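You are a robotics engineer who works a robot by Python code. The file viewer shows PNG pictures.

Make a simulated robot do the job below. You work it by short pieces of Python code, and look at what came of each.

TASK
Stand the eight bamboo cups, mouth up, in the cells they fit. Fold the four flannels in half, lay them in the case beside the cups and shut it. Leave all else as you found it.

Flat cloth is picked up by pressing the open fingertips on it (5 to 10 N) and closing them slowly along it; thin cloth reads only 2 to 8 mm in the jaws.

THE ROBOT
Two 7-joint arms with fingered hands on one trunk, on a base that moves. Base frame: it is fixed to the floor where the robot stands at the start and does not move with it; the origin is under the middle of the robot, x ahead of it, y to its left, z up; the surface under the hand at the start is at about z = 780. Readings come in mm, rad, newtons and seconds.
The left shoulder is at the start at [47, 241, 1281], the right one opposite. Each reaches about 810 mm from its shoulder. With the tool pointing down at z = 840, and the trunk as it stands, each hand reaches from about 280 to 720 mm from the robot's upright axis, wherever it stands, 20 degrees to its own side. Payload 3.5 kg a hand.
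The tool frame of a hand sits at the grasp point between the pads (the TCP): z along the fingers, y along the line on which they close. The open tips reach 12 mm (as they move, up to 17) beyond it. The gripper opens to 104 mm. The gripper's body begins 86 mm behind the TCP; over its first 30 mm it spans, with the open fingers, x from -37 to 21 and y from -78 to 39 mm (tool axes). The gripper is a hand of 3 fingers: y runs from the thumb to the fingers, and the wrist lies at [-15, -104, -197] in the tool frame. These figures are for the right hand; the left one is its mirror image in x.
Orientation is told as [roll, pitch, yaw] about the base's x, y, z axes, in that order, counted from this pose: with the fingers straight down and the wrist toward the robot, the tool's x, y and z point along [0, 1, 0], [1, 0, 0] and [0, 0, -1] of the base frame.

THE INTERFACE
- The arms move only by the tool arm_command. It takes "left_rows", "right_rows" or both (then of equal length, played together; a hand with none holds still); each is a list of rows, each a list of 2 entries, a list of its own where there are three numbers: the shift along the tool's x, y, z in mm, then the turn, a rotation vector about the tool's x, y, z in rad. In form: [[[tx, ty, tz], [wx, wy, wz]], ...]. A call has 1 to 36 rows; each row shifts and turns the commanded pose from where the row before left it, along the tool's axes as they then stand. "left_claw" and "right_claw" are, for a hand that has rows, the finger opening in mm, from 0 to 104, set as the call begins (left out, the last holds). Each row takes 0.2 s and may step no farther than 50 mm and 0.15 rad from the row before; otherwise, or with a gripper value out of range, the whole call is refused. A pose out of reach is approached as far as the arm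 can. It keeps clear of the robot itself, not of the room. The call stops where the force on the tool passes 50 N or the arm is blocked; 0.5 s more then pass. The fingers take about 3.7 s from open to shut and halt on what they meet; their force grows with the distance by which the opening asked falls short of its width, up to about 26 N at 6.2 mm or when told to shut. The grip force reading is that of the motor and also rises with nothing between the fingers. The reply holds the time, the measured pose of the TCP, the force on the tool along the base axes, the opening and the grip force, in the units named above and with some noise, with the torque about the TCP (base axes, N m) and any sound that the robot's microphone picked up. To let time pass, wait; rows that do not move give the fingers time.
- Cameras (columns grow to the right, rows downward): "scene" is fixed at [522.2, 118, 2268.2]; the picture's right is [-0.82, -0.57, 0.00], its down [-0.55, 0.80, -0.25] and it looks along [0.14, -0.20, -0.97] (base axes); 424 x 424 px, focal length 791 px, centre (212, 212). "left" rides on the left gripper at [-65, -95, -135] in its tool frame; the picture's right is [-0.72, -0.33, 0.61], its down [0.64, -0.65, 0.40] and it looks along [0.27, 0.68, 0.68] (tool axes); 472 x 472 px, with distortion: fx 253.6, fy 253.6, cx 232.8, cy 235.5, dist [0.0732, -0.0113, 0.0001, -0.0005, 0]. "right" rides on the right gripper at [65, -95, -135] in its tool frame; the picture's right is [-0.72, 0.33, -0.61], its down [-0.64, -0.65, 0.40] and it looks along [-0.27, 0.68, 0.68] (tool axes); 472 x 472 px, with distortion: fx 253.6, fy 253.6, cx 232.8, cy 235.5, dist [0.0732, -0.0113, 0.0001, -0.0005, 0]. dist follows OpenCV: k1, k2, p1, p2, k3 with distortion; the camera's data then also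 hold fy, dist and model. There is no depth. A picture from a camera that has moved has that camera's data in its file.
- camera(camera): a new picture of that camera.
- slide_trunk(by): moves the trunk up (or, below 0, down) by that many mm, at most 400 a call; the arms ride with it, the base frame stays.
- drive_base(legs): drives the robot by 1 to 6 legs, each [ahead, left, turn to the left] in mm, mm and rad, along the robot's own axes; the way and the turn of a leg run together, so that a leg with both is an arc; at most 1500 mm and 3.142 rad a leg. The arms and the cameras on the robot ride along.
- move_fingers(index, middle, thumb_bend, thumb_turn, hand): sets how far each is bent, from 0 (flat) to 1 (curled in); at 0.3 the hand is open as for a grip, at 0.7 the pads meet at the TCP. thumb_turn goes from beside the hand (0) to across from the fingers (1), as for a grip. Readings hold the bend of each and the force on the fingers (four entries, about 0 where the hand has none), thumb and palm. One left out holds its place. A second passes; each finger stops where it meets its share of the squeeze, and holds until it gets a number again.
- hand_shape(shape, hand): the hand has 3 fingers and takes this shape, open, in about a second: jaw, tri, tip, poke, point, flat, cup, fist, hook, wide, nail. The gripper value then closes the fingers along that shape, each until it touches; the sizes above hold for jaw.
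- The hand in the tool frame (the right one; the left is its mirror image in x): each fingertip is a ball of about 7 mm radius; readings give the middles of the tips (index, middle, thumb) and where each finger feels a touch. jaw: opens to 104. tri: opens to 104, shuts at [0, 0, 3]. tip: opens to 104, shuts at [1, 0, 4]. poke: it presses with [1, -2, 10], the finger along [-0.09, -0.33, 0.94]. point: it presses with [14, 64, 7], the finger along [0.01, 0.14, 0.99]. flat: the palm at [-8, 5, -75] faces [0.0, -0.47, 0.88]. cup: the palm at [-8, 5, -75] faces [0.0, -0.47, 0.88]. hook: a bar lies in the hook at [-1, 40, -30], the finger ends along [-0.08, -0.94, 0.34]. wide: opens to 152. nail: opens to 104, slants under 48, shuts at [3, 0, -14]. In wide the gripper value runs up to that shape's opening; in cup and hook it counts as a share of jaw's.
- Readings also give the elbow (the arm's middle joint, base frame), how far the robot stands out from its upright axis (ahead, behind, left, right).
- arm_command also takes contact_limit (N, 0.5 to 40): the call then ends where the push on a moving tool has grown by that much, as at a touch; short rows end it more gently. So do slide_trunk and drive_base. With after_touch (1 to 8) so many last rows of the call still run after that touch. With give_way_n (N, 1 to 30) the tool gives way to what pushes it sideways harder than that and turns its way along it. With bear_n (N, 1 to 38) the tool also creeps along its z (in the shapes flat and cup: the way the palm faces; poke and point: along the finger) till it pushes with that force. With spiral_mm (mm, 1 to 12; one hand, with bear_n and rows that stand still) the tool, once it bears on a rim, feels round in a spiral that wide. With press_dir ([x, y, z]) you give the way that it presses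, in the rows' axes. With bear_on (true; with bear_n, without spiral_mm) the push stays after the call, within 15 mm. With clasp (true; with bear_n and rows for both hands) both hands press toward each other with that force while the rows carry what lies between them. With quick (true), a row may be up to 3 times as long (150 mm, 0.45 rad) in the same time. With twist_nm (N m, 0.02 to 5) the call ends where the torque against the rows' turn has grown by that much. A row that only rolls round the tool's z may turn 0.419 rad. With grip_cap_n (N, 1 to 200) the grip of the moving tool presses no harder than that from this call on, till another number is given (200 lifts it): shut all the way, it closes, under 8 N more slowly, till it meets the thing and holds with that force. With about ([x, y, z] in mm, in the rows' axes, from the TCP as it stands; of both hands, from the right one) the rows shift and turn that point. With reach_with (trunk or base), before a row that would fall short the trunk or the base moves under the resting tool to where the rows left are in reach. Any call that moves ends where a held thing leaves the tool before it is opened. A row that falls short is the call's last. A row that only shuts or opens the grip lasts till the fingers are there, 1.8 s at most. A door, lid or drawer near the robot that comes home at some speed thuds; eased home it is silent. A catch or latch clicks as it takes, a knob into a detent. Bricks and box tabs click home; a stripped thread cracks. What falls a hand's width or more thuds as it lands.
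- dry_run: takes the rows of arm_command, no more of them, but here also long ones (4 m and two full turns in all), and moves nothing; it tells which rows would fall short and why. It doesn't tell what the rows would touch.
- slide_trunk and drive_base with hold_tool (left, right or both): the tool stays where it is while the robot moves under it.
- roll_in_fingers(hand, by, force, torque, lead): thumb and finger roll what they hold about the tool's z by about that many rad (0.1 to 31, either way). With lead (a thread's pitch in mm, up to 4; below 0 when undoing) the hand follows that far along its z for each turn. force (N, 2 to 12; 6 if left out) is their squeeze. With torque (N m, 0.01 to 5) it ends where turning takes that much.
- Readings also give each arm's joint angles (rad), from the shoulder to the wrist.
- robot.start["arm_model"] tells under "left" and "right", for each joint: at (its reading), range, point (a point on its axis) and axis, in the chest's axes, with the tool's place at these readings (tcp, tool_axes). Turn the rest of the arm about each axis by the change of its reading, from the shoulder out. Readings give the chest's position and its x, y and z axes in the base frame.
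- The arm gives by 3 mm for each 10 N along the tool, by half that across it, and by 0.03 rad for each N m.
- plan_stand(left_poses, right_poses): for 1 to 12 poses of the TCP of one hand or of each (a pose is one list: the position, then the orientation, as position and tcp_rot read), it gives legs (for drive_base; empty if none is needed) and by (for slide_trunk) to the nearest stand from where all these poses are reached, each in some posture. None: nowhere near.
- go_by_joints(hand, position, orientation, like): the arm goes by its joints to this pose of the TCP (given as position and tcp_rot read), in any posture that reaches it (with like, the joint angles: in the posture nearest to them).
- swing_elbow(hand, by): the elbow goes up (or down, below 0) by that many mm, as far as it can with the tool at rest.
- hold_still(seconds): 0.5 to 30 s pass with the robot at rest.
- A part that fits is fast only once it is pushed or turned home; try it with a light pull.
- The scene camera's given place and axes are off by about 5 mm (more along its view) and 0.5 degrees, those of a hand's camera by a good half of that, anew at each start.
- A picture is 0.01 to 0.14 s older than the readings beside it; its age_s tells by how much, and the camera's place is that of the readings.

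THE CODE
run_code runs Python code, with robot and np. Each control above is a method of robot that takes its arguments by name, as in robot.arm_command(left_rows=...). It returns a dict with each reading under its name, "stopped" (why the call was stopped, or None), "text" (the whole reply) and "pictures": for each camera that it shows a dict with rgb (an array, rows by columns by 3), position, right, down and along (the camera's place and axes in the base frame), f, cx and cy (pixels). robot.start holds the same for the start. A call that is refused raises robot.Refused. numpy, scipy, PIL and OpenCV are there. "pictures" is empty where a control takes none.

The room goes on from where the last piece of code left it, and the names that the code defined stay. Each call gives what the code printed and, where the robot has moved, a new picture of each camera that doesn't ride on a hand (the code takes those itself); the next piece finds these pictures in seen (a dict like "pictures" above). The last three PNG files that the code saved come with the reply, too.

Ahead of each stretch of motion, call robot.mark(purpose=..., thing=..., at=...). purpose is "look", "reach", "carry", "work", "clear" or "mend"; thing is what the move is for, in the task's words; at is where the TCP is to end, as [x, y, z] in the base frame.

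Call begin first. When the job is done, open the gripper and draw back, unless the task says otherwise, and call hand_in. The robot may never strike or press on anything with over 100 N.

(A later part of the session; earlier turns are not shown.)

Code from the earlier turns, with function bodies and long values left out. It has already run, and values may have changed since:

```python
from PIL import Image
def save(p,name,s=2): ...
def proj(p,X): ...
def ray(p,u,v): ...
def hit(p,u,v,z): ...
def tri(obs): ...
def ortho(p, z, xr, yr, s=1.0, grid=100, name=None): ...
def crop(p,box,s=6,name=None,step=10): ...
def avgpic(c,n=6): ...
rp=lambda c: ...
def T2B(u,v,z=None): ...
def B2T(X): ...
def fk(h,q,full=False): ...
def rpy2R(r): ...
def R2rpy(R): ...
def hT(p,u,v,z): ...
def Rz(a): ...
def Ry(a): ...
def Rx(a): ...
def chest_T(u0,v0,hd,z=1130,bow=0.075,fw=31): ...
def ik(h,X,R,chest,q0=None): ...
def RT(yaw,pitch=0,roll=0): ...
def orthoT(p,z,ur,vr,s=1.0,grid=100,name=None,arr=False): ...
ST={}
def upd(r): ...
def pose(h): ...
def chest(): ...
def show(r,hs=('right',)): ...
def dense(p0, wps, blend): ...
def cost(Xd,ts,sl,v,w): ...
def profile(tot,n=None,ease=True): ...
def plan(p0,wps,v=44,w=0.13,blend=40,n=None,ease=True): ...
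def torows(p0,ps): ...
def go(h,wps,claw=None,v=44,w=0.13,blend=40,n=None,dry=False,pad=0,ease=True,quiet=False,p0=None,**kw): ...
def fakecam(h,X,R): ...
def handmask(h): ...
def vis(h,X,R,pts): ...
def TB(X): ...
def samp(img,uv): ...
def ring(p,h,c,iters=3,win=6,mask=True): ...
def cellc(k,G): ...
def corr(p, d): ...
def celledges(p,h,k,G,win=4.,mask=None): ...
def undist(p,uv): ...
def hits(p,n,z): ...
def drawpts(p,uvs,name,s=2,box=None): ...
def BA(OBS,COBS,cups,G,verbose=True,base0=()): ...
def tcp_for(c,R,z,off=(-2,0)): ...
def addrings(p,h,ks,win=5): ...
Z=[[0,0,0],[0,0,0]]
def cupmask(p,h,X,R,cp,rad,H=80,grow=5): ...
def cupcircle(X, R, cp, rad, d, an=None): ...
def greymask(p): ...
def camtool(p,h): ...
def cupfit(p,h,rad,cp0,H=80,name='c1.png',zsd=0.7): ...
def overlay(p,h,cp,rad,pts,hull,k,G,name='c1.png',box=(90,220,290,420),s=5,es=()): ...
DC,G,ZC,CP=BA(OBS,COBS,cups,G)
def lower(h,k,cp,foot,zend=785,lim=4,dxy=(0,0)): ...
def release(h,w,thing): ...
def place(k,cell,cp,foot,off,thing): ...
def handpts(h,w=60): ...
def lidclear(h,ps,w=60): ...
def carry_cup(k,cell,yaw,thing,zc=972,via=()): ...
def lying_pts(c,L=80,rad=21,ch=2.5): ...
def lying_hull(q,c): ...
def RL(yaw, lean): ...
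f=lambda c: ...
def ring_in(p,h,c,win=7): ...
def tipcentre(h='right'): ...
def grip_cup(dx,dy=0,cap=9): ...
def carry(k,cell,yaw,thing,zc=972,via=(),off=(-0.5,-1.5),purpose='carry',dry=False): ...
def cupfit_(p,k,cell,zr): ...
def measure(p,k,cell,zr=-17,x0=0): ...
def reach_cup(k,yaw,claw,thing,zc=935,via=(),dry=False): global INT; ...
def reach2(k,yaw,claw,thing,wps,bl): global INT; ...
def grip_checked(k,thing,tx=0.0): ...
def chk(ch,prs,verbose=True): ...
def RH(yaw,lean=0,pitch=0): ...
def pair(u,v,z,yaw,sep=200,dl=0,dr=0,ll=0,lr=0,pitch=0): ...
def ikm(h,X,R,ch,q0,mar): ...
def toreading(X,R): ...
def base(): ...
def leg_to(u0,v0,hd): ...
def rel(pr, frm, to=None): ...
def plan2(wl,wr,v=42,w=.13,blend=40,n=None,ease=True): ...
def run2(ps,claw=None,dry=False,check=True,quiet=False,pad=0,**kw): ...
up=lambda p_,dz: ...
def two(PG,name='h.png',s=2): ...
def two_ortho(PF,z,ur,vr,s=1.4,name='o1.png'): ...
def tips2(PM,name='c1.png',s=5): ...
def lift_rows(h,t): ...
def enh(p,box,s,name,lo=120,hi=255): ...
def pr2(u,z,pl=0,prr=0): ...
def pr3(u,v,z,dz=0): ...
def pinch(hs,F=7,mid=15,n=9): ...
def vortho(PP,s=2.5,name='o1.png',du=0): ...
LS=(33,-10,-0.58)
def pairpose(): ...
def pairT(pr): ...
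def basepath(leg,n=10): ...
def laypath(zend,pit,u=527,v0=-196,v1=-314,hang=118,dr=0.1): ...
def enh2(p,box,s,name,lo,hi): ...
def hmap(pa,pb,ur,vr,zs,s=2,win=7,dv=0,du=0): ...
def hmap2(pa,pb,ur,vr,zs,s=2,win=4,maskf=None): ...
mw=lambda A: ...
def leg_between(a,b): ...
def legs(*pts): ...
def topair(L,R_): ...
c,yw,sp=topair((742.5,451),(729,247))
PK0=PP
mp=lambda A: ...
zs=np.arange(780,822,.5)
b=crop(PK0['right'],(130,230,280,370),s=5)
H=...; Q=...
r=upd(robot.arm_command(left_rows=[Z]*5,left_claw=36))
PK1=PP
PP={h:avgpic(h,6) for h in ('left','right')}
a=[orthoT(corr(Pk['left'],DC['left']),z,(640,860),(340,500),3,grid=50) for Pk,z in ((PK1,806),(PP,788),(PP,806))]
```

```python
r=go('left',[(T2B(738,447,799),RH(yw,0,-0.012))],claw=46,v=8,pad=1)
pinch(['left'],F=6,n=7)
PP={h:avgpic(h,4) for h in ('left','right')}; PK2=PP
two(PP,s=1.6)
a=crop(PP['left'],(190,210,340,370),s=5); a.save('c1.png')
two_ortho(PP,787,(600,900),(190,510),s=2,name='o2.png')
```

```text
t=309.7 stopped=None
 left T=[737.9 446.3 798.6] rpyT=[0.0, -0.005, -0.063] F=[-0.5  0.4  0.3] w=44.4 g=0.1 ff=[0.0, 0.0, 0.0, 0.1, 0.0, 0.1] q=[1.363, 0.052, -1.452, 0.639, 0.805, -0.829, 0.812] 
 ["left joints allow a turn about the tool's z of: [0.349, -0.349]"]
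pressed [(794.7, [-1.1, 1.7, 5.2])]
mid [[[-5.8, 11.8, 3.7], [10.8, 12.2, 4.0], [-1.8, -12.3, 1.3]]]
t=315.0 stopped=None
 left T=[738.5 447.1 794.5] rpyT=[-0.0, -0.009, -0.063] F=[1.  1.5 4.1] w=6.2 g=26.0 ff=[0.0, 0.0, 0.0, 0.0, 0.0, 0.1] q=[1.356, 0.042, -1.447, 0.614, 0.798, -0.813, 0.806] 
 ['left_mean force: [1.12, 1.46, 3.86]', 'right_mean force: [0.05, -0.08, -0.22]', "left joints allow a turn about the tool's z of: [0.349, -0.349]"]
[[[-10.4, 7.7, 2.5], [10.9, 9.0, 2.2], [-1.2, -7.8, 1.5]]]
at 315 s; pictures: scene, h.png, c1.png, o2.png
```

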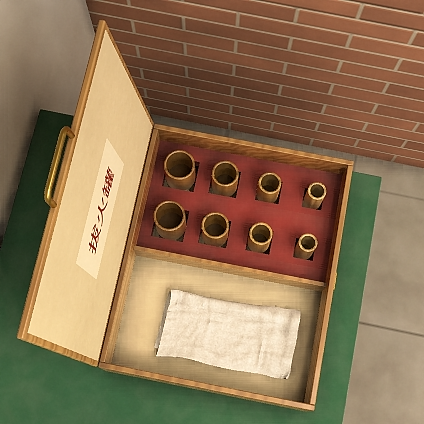

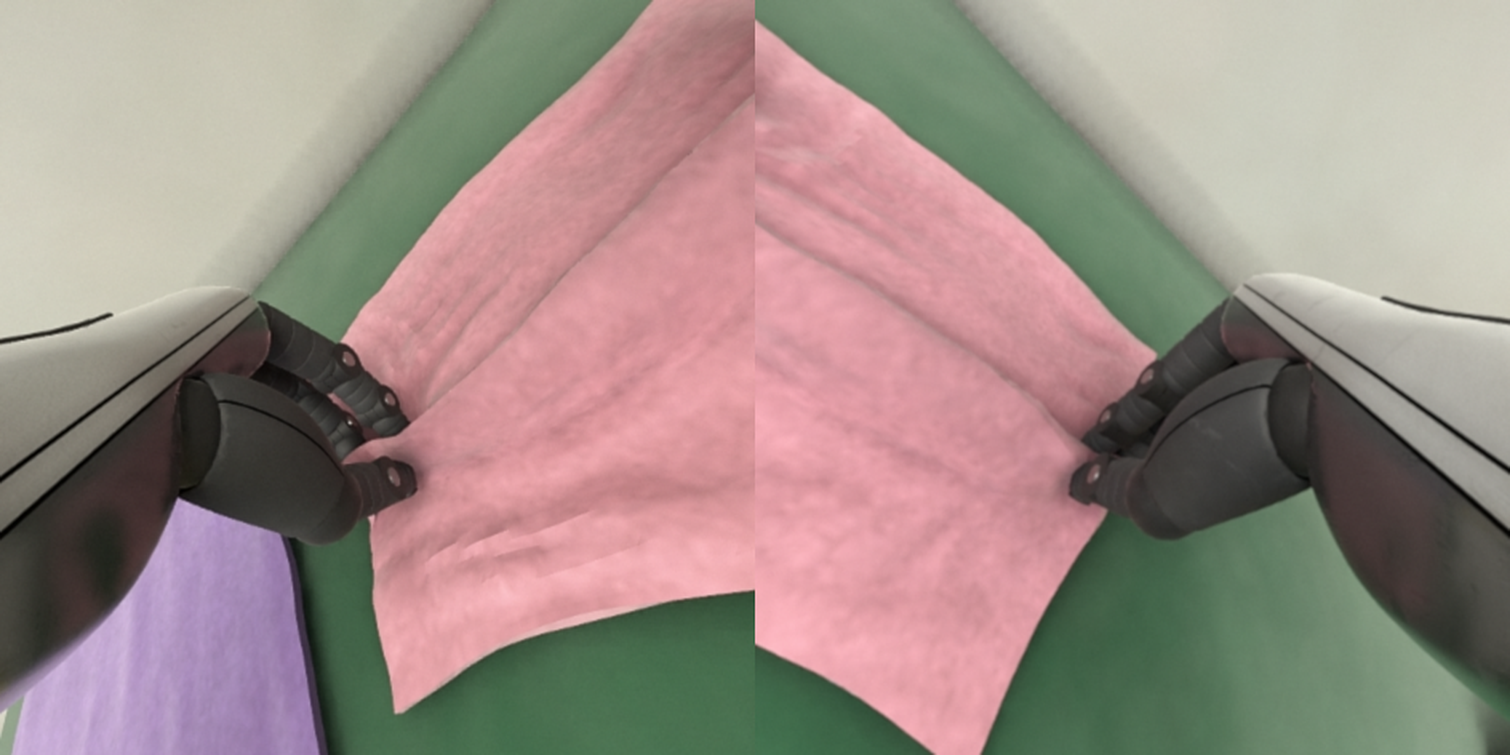

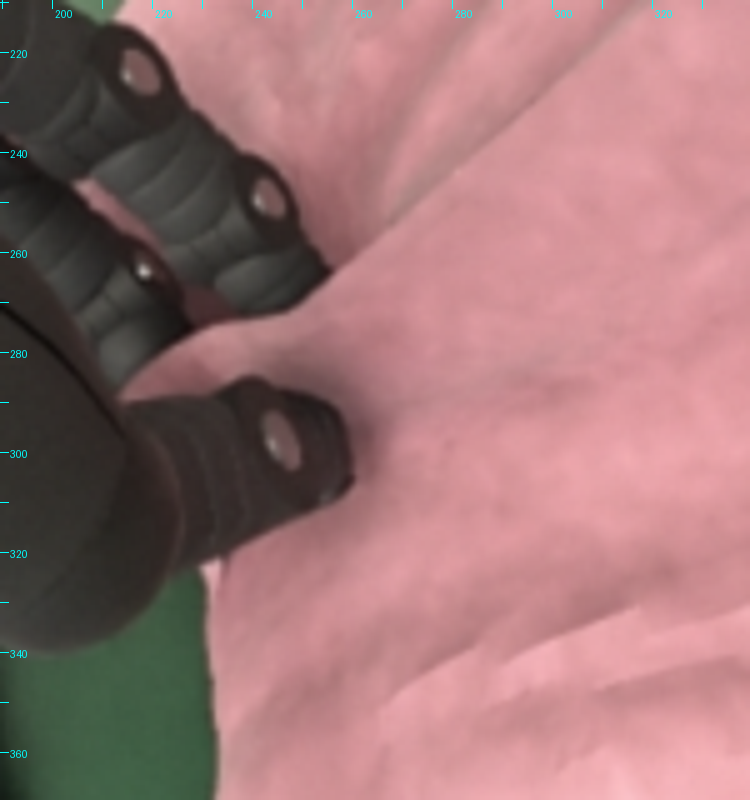

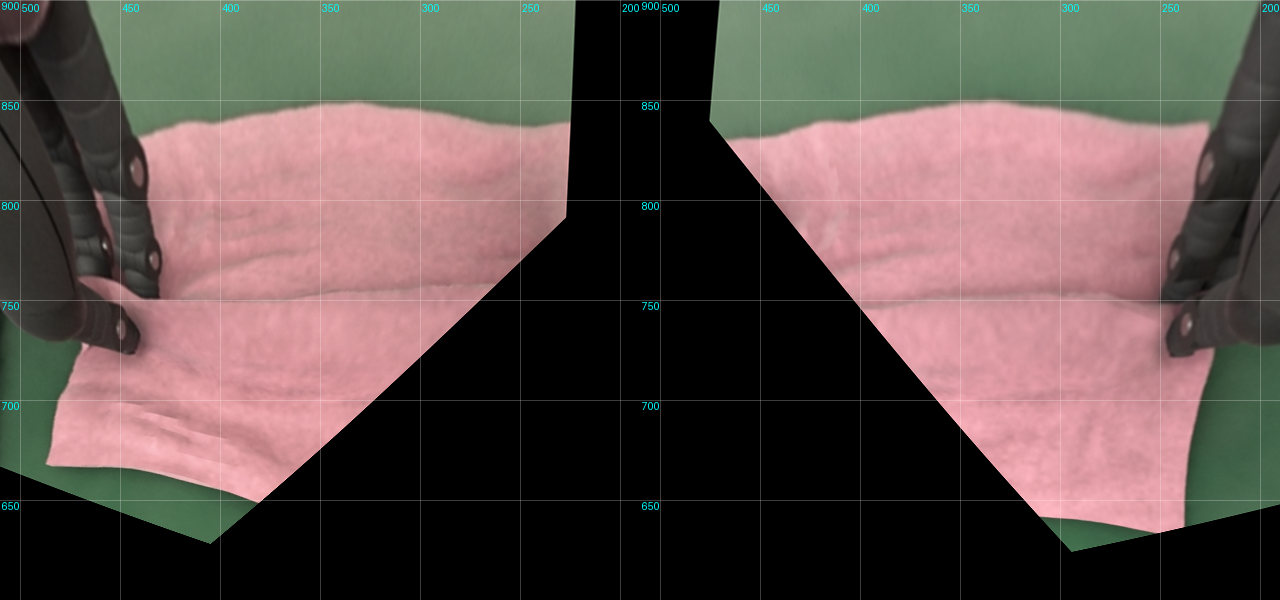

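```python
robot.mark(purpose='work',thing='pink flannel',at=T2B(734,348,950).tolist())
ps=plan2([(T2B(739,445.5,862),RH(yw))],[(T2B(728,250,872),RH(yw))],v=14)
r=run2(ps)
PP={h:avgpic(h,4) for h in ('left','right')}
two(PP,s=1.6)
two_ortho(PP,787,(600,900),(190,510),s=2,name='o2.png')
print([ST[h+'_fingertips'] for h in ('left','right')])
```

```text
t=316.9 stopped=None
 left T=[738.  445.5 859.2] rpyT=[-0.002, -0.002, -0.063] F=[ 0.3  0.3 -0.4] w=3.4 g=26.0 ff=[0.0, 0.1, 0.0, 0.1, 0.1, 0.1] q=[1.442, 0.131, -1.401, 0.827, 0.813, -0.993, 0.831]
 right T=[728.5 249.9 872. ] rpyT=[-0.003, -0.002, -0.066] F=[ 0.6  0.7 -0.9] w=0.0 g=26.1 ff=[0.1, 0.1, 0.1, 0.1, 0.1, 0.0] q=[1.644, 0.223, -1.826, 0.934, 1.117, -0.873, 0.993] 
 ["left joints allow a turn about the tool's z of: [0.698, -0.524]", "right joints allow a turn about the tool's z of: [0.698, -0.698]"]
[[[-6.2, 9.2, 4.0], [11.6, 8.6, 4.0], [0.4, -8.3, 1.7]], [[6.3, 3.2, 4.1], [-9.5, 2.5, 2.9], [2.2, -12.3, 3.0]]]
at 317 s; pictures: scene, h.png, o2.png
```

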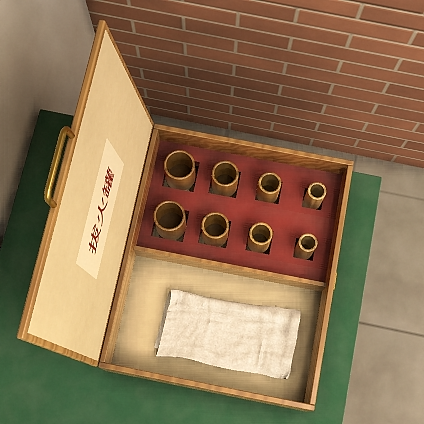

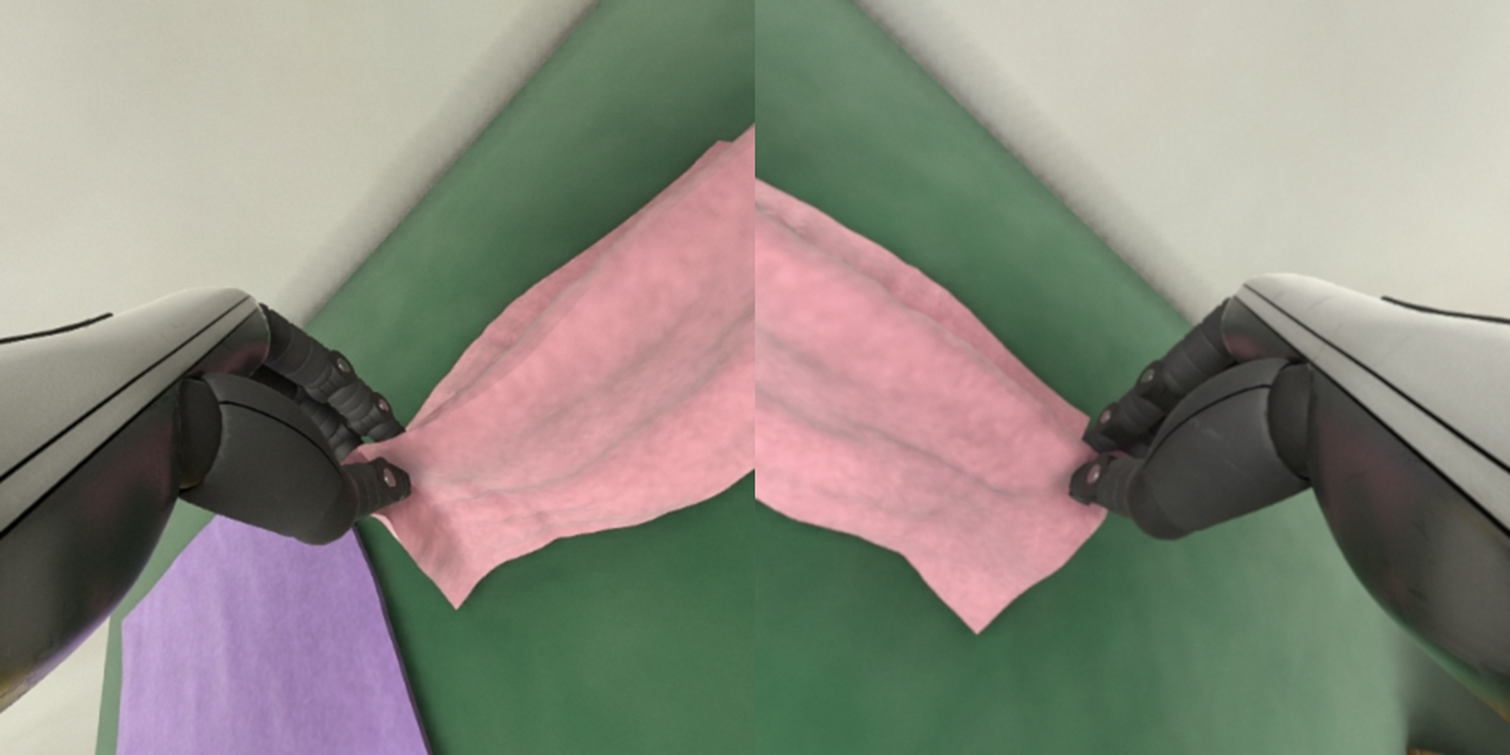

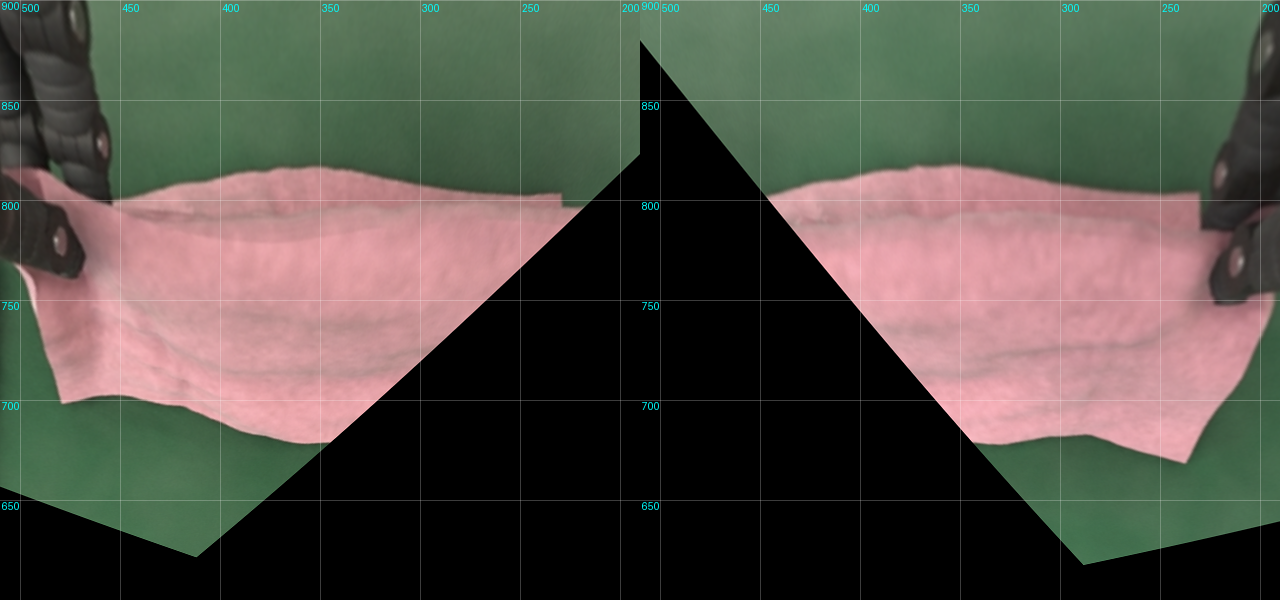

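```python
def carryturn(zup,zl,zr,sep,v0=-190,u=527,sepa=None):
    PE=pair(u,v0,0,-np.pi/2,sep=sep,dr=0.1); tgt=rel(PE,LS)
    c0,y0,s0=pairpose(); c1,y1,s1=pairT(tgt); dz=zl-zr
    W=[]
    for t in np.linspace(0,1,7):
        cc=c0+(c1-c0)*t; z=zup+(zr-zup)*min(1,t*3); w=pair(cc[0],cc[1],z,y0+(y1-y0)*t,sep=s0+(s1-s0)*min(1,t*3),dr=0.1*t); w['left']=up(w['left'],dz); W.append(w)
    return plan2([w['left'] for w in W],[w['right'] for w in W],v=30,w=.10,blend=[25,10,10,10,10,10])
ps=carryturn(932,950,962,194)
robot.mark(purpose='carry',thing='pink flannel',at=T2B(527,-295,826).tolist())
r=run2(ps)
PP={h:avgpic(h,2) for h in ('left','right')}
two(PP,s=1.6)
print([ST[h+'_fingertips'] for h in ('left','right')])
```

```text
t=320.3 stopped=None
 left T=[637.7 538.4 950.9] rpyT=[0.002, 0.005, -1.045] F=[ 0.4  0.3 -0.1] w=0.8 g=26.1 ff=[0.0, 0.0, 0.0, 0.0, 0.1, 0.1] q=[1.452, 0.686, -1.196, 1.403, 1.548, -1.122, -0.375]
 right T=[469.4 440.4 962.7] rpyT=[-0.002, 0.0, -0.941] F=[ 1.   0.6 -0.3] w=0.0 g=26.2 ff=[0.0, 0.0, 0.0, 0.0, 0.0, 0.0] q=[1.81, -0.236, -1.682, 1.463, 1.309, -1.995, 2.525] 
 ["left joints allow a turn about the tool's z of: [0.873, -1.396]", "right joints allow a turn about the tool's z of: [0.698, -4.363]"]
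[[[-7.3, 10.3, 3.1], [13.3, 6.6, 3.2], [-2.9, -7.3, 2.6]], [[6.3, 3.2, 4.1], [-9.5, 2.5, 2.9], [1.9, -11.1, 2.6]]]
at 323 s; pictures: scene, h.png
```

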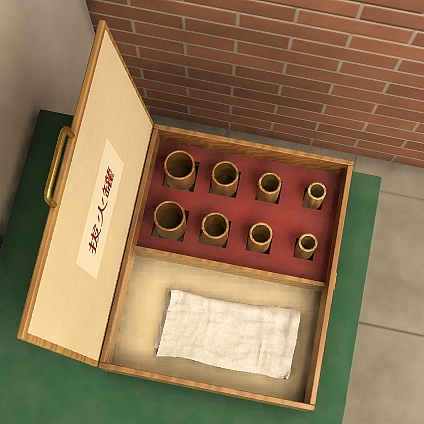

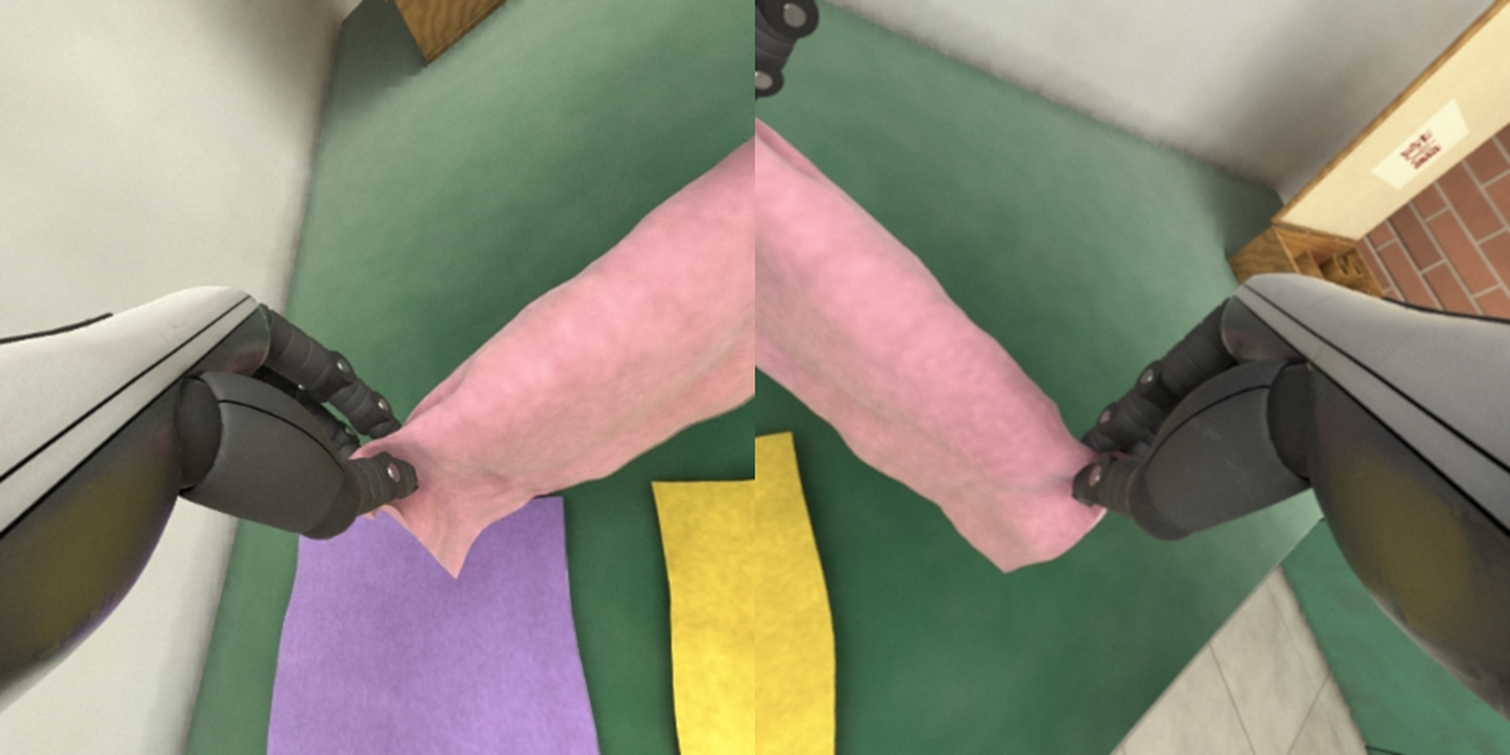

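```python
r=upd(robot.drive_base(legs=legs((18,190,-0.32),LS))); show(r,('left','right')); print(base())
import time; time.sleep(1.5)
PP={h:avgpic(h,3) for h in ('left','right')}
two(PP,s=1.6)
sc=avgpic('scene',3)
crop(sc,(90,230,350,424),s=4,name='sc.png')
two_ortho(PP,880,(320,780),(-620,-100),s=1.4,name='o2.png')
print([ST[h+'_fingertips'] for h in ('left','right')])
```

```text
t=326.0 stopped=None
 left T=[ 622.4 -196.   950.9] rpyT=[0.002, 0.005, -1.58] F=[0.  0.3 0.1] w=0.3 g=26.1 ff=[0.0, 0.0, 0.1, 0.1, 0.1, 0.1] q=[1.452, 0.686, -1.196, 1.403, 1.548, -1.122, -0.375]
 right T=[ 427.8 -194.6  962.9] rpyT=[0.0, 0.005, -1.475] F=[ 0.2 -0.7  0. ] w=0.0 g=25.9 ff=[0.1, 0.0, 0.0, 0.0, 0.0, 0.0] q=[1.808, -0.23, -1.679, 1.466, 1.307, -1.991, 2.524]
(np.float64(28.604160951410186), np.float64(-8.33798394492463), -0.581)
[[[-5.6, 10.2, 4.8], [13.1, 4.3, 2.3], [-3.9, -6.4, 1.9]], [[6.3, 1.3, 3.8], [-9.5, 2.5, 2.9], [-0.2, -13.0, 2.8]]]
at 326 s; pictures: scene, h.png, sc.png, o2.png
```

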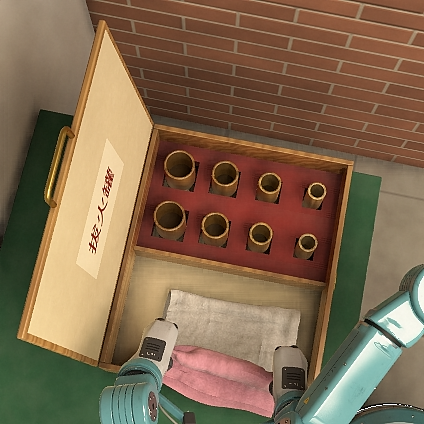

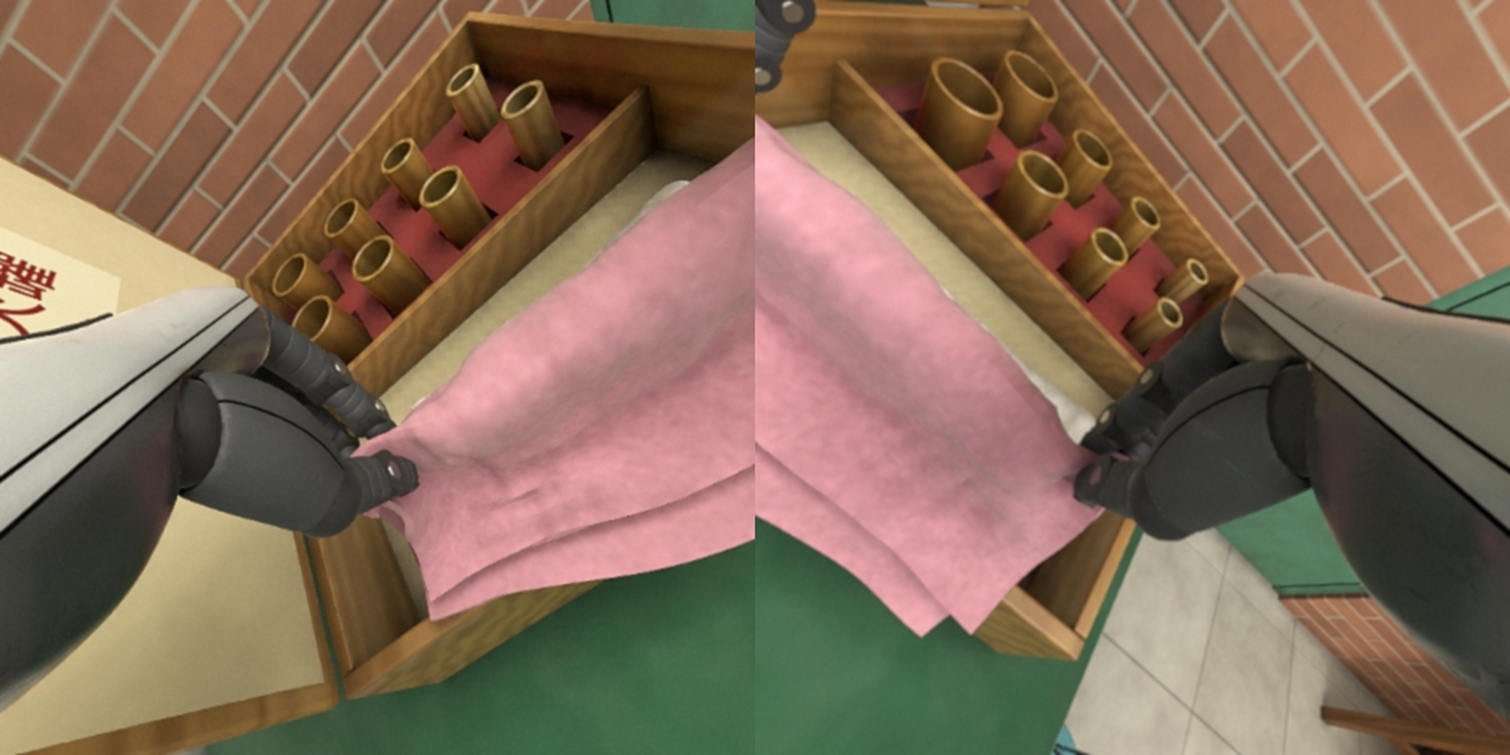

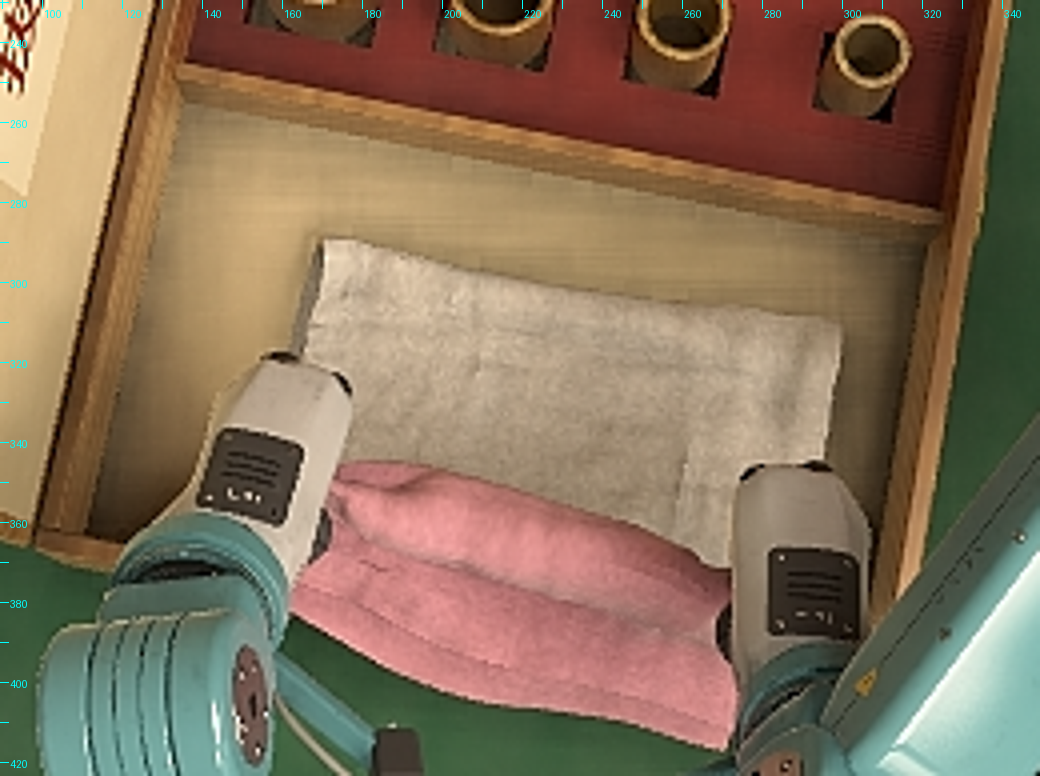

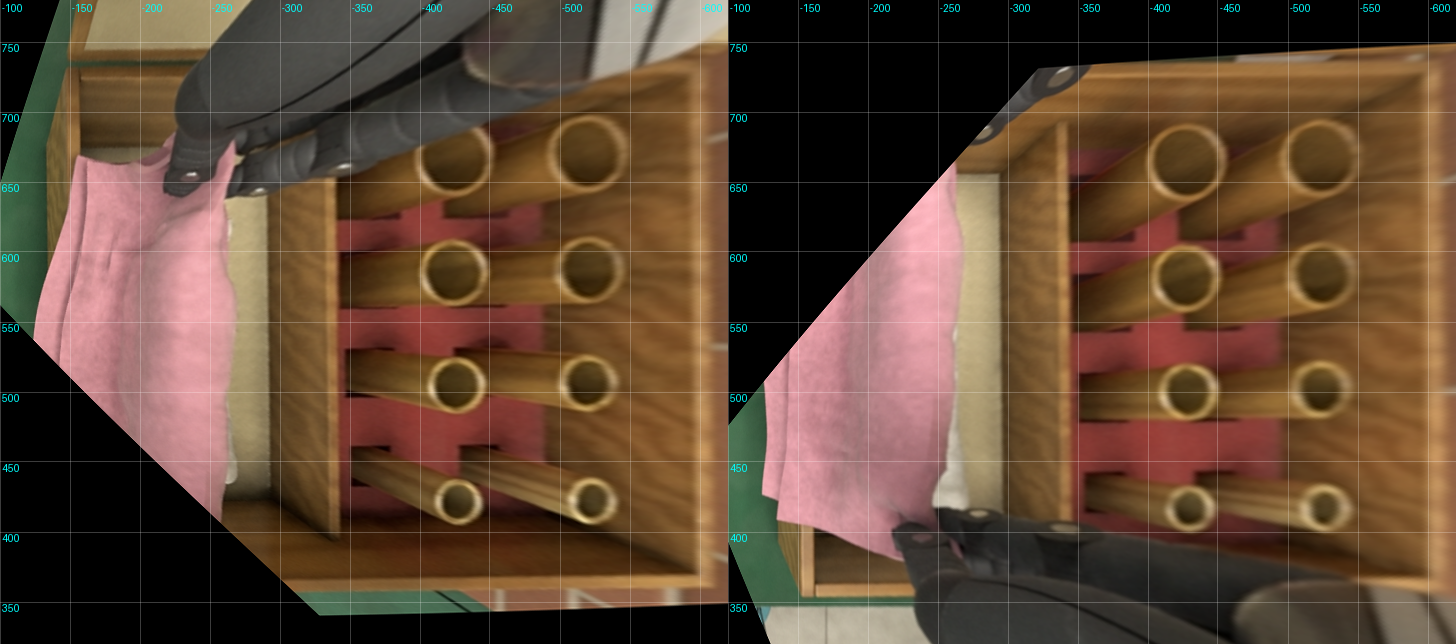

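```python
YL=-np.pi/2
ps=plan2([(T2B(618,-292,827),RH(YL))],[(T2B(423,-306,828),RH(YL+0.1))],v=16)
robot.mark(purpose='carry',thing='pink flannel',at=T2B(520,-299,827).tolist())
r=run2(ps)
def look_case(z=812):
    global PP,sc
    PP={h:avgpic(h,3) for h in ('left','right')}
    two(PP,s=1.6)
    sc=avgpic('scene',3)
    crop(sc,(90,230,350,424),s=4,name='sc.png')
    two_ortho(PP,z,(340,740),(-400,-130),s=2.4,name='o2.png')
look_case()
```

```text
t=329.7 stopped=None
 left T=[ 618.1 -291.6  827.3] rpyT=[0.0, 0.003, -1.571] F=[0.  0.2 0.4] w=0.3 g=26.3 ff=[0.0, 0.0, 0.0, 0.0, 0.0, 0.0] q=[1.321, 0.288, -1.234, 0.869, 1.477, -0.916, -0.581]
 right T=[ 423.9 -304.5  828.2] rpyT=[0.0, 0.005, -1.477] F=[0.1 0.5 0.4] w=0.0 g=26.0 ff=[0.1, 0.0, 0.1, 0.0, 0.0, 0.1] q=[1.552, 0.033, -1.848, 1.497, 0.99, -1.766, 2.428] 
 ["left joints allow a turn about the tool's z of: [0.175, -1.92]", "right joints allow a turn about the tool's z of: [1.222, -1.92]"]
at 330 s; pictures: scene, h.png, sc.png, o2.png
```

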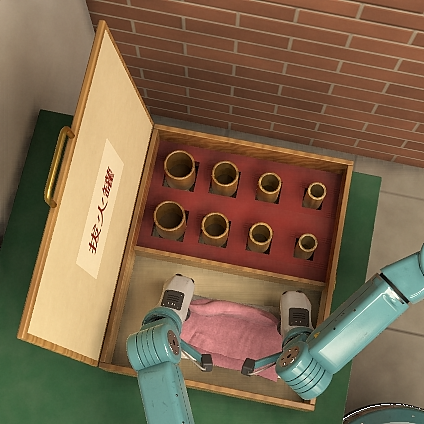

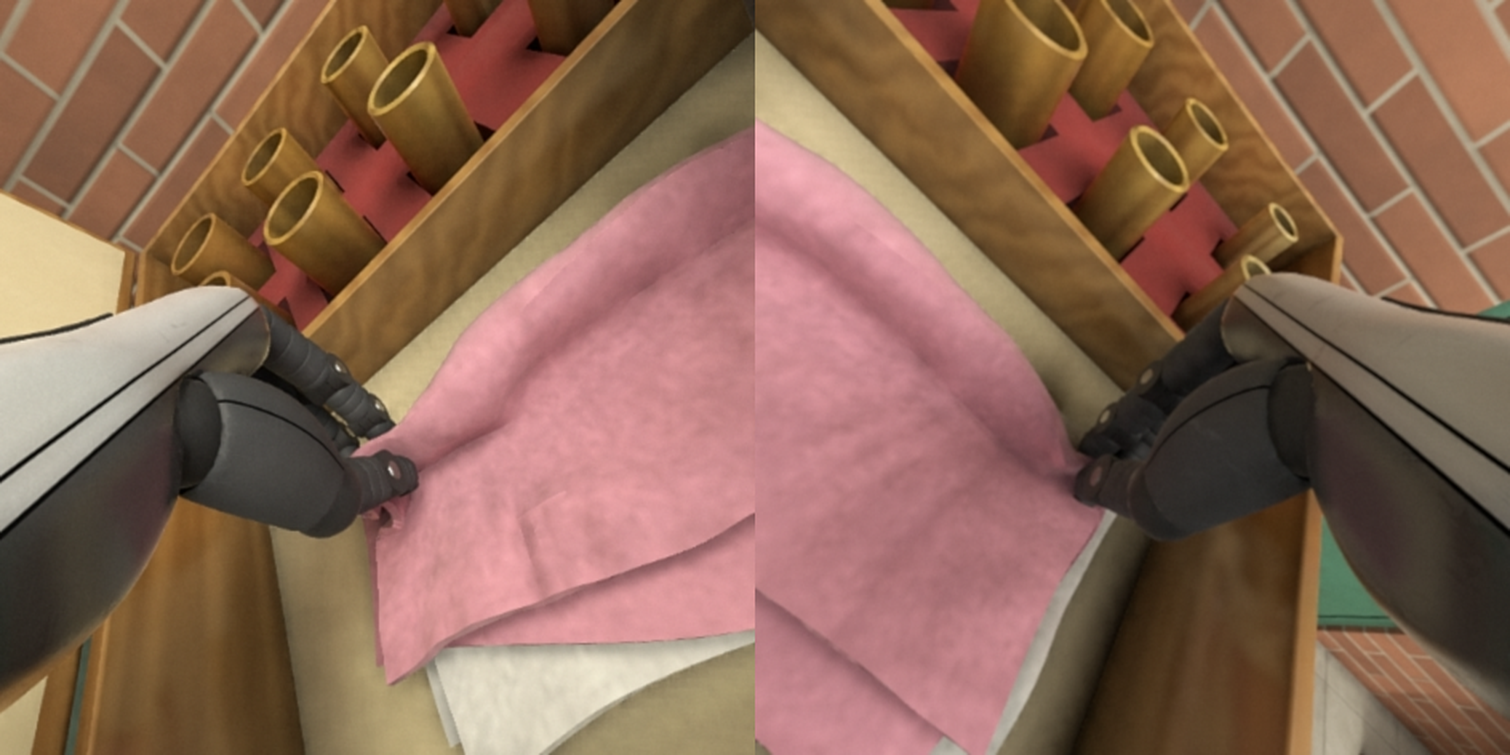

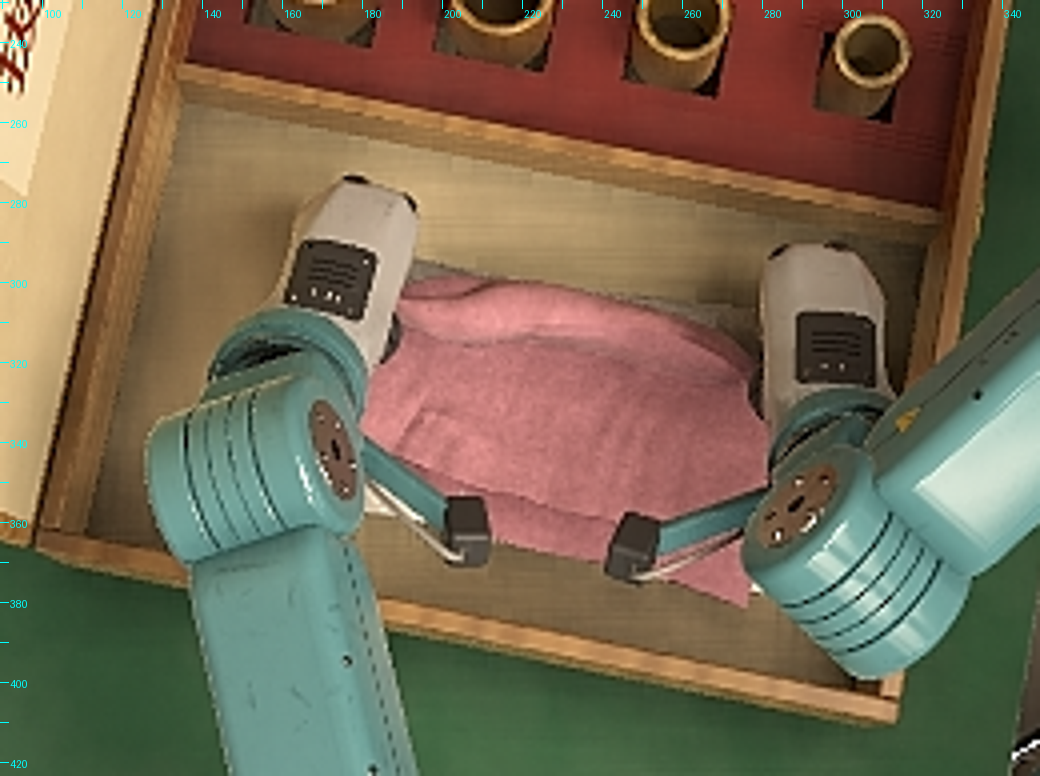

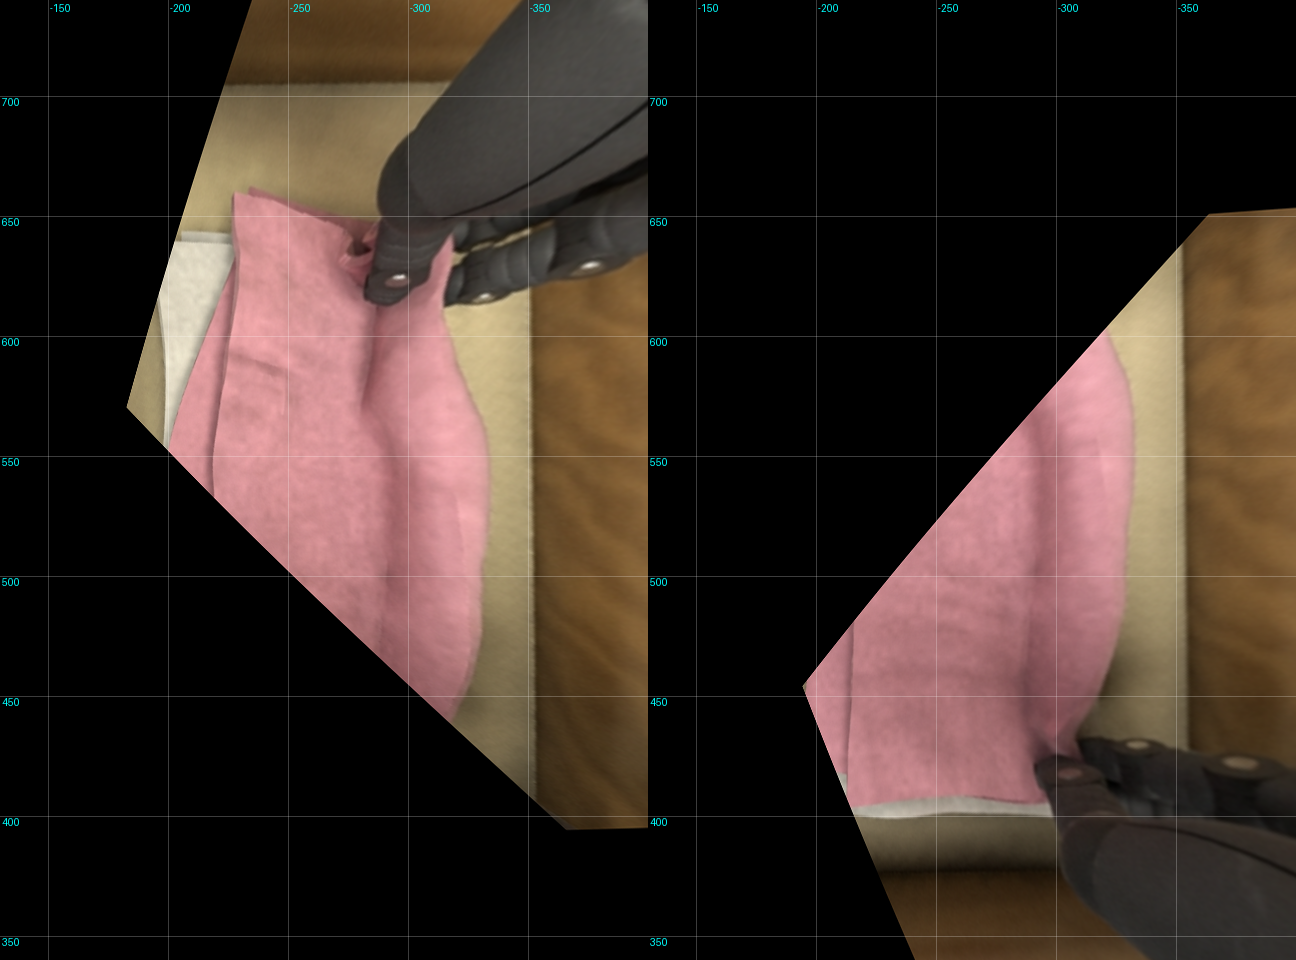

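```python
robot.mark(purpose='clear',thing='pink flannel',at=T2B(525,-240,955).tolist())
r=upd(robot.arm_command(left_rows=[Z]*4,right_rows=[Z]*4,left_claw=28,right_claw=28)); show(r,('left','right'))
PR1={h:avgpic(h,2) for h in ('left','right')}; two(PR1,name='c1.png',s=1.6)
ps=plan2([(T2B(618,-312,842),RH(YL)),(T2B(618,-312,885),RH(YL)),(T2B(622,-235,955),RH(YL))],[(T2B(424,-313,845),RH(YL+.1)),(T2B(424,-313,885),RH(YL+.1)),(T2B(428,-235,955),RH(YL+.1))],v=30,blend=[10,25])
r=run2(ps)
look_case(814)
```

```text
t=331.3 stopped=None
 left T=[ 618.1 -291.6  827.3] rpyT=[0.0, 0.005, -1.571] F=[0.4 0.1 0. ] w=28.8 g=0.0 ff=[0.0, 0.1, 0.0, 0.1, 0.0, 0.0] q=[1.323, 0.288, -1.234, 0.869, 1.477, -0.918, -0.583]
 right T=[ 423.8 -304.5  828.1] rpyT=[0.0, 0.005, -1.477] F=[0.4 0.1 0.1] w=28.6 g=0.0 ff=[0.1, 0.1, 0.0, 0.0, 0.0, 0.1] q=[1.552, 0.033, -1.847, 1.497, 0.99, -1.766, 2.428] 
 ['left_mean force: [0.12, 0.1, 0.22]', 'right_mean force: [0.37, 0.28, 0.16]', "left joints allow a turn about the tool's z of: [0.175, -1.92]", "right joints allow a turn about the tool's z of: [1.222, -1.92]"]
t=333.2 stopped=None
 left T=[ 622.3 -234.9  954.5] rpyT=[0.002, -0.005, -1.571] F=[0.5 0.2 0.7] w=28.8 g=0.0 ff=[0.1, 0.0, 0.0, 0.1, 0.0, 0.0] q=[1.48, 0.567, -1.206, 1.285, 1.524, -1.114, -0.367]
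 right T=[ 427.4 -234.   954.9] rpyT=[0.002, -0.003, -1.468] F=[ 0.1 -0.6 -0.2] w=28.6 g=0.0 ff=[0.0, 0.1, 0.0, 0.1, 0.1, 0.1] q=[1.791, -0.122, -1.698, 1.536, 1.257, -1.969, 2.482] 
 ["left joints allow a turn about the tool's z of: [0.698, -1.745]", "right joints allow a turn about the tool's z of: [0.873, -4.887]"]
at 333 s; pictures: scene, h.png, sc.png, o2.png
```

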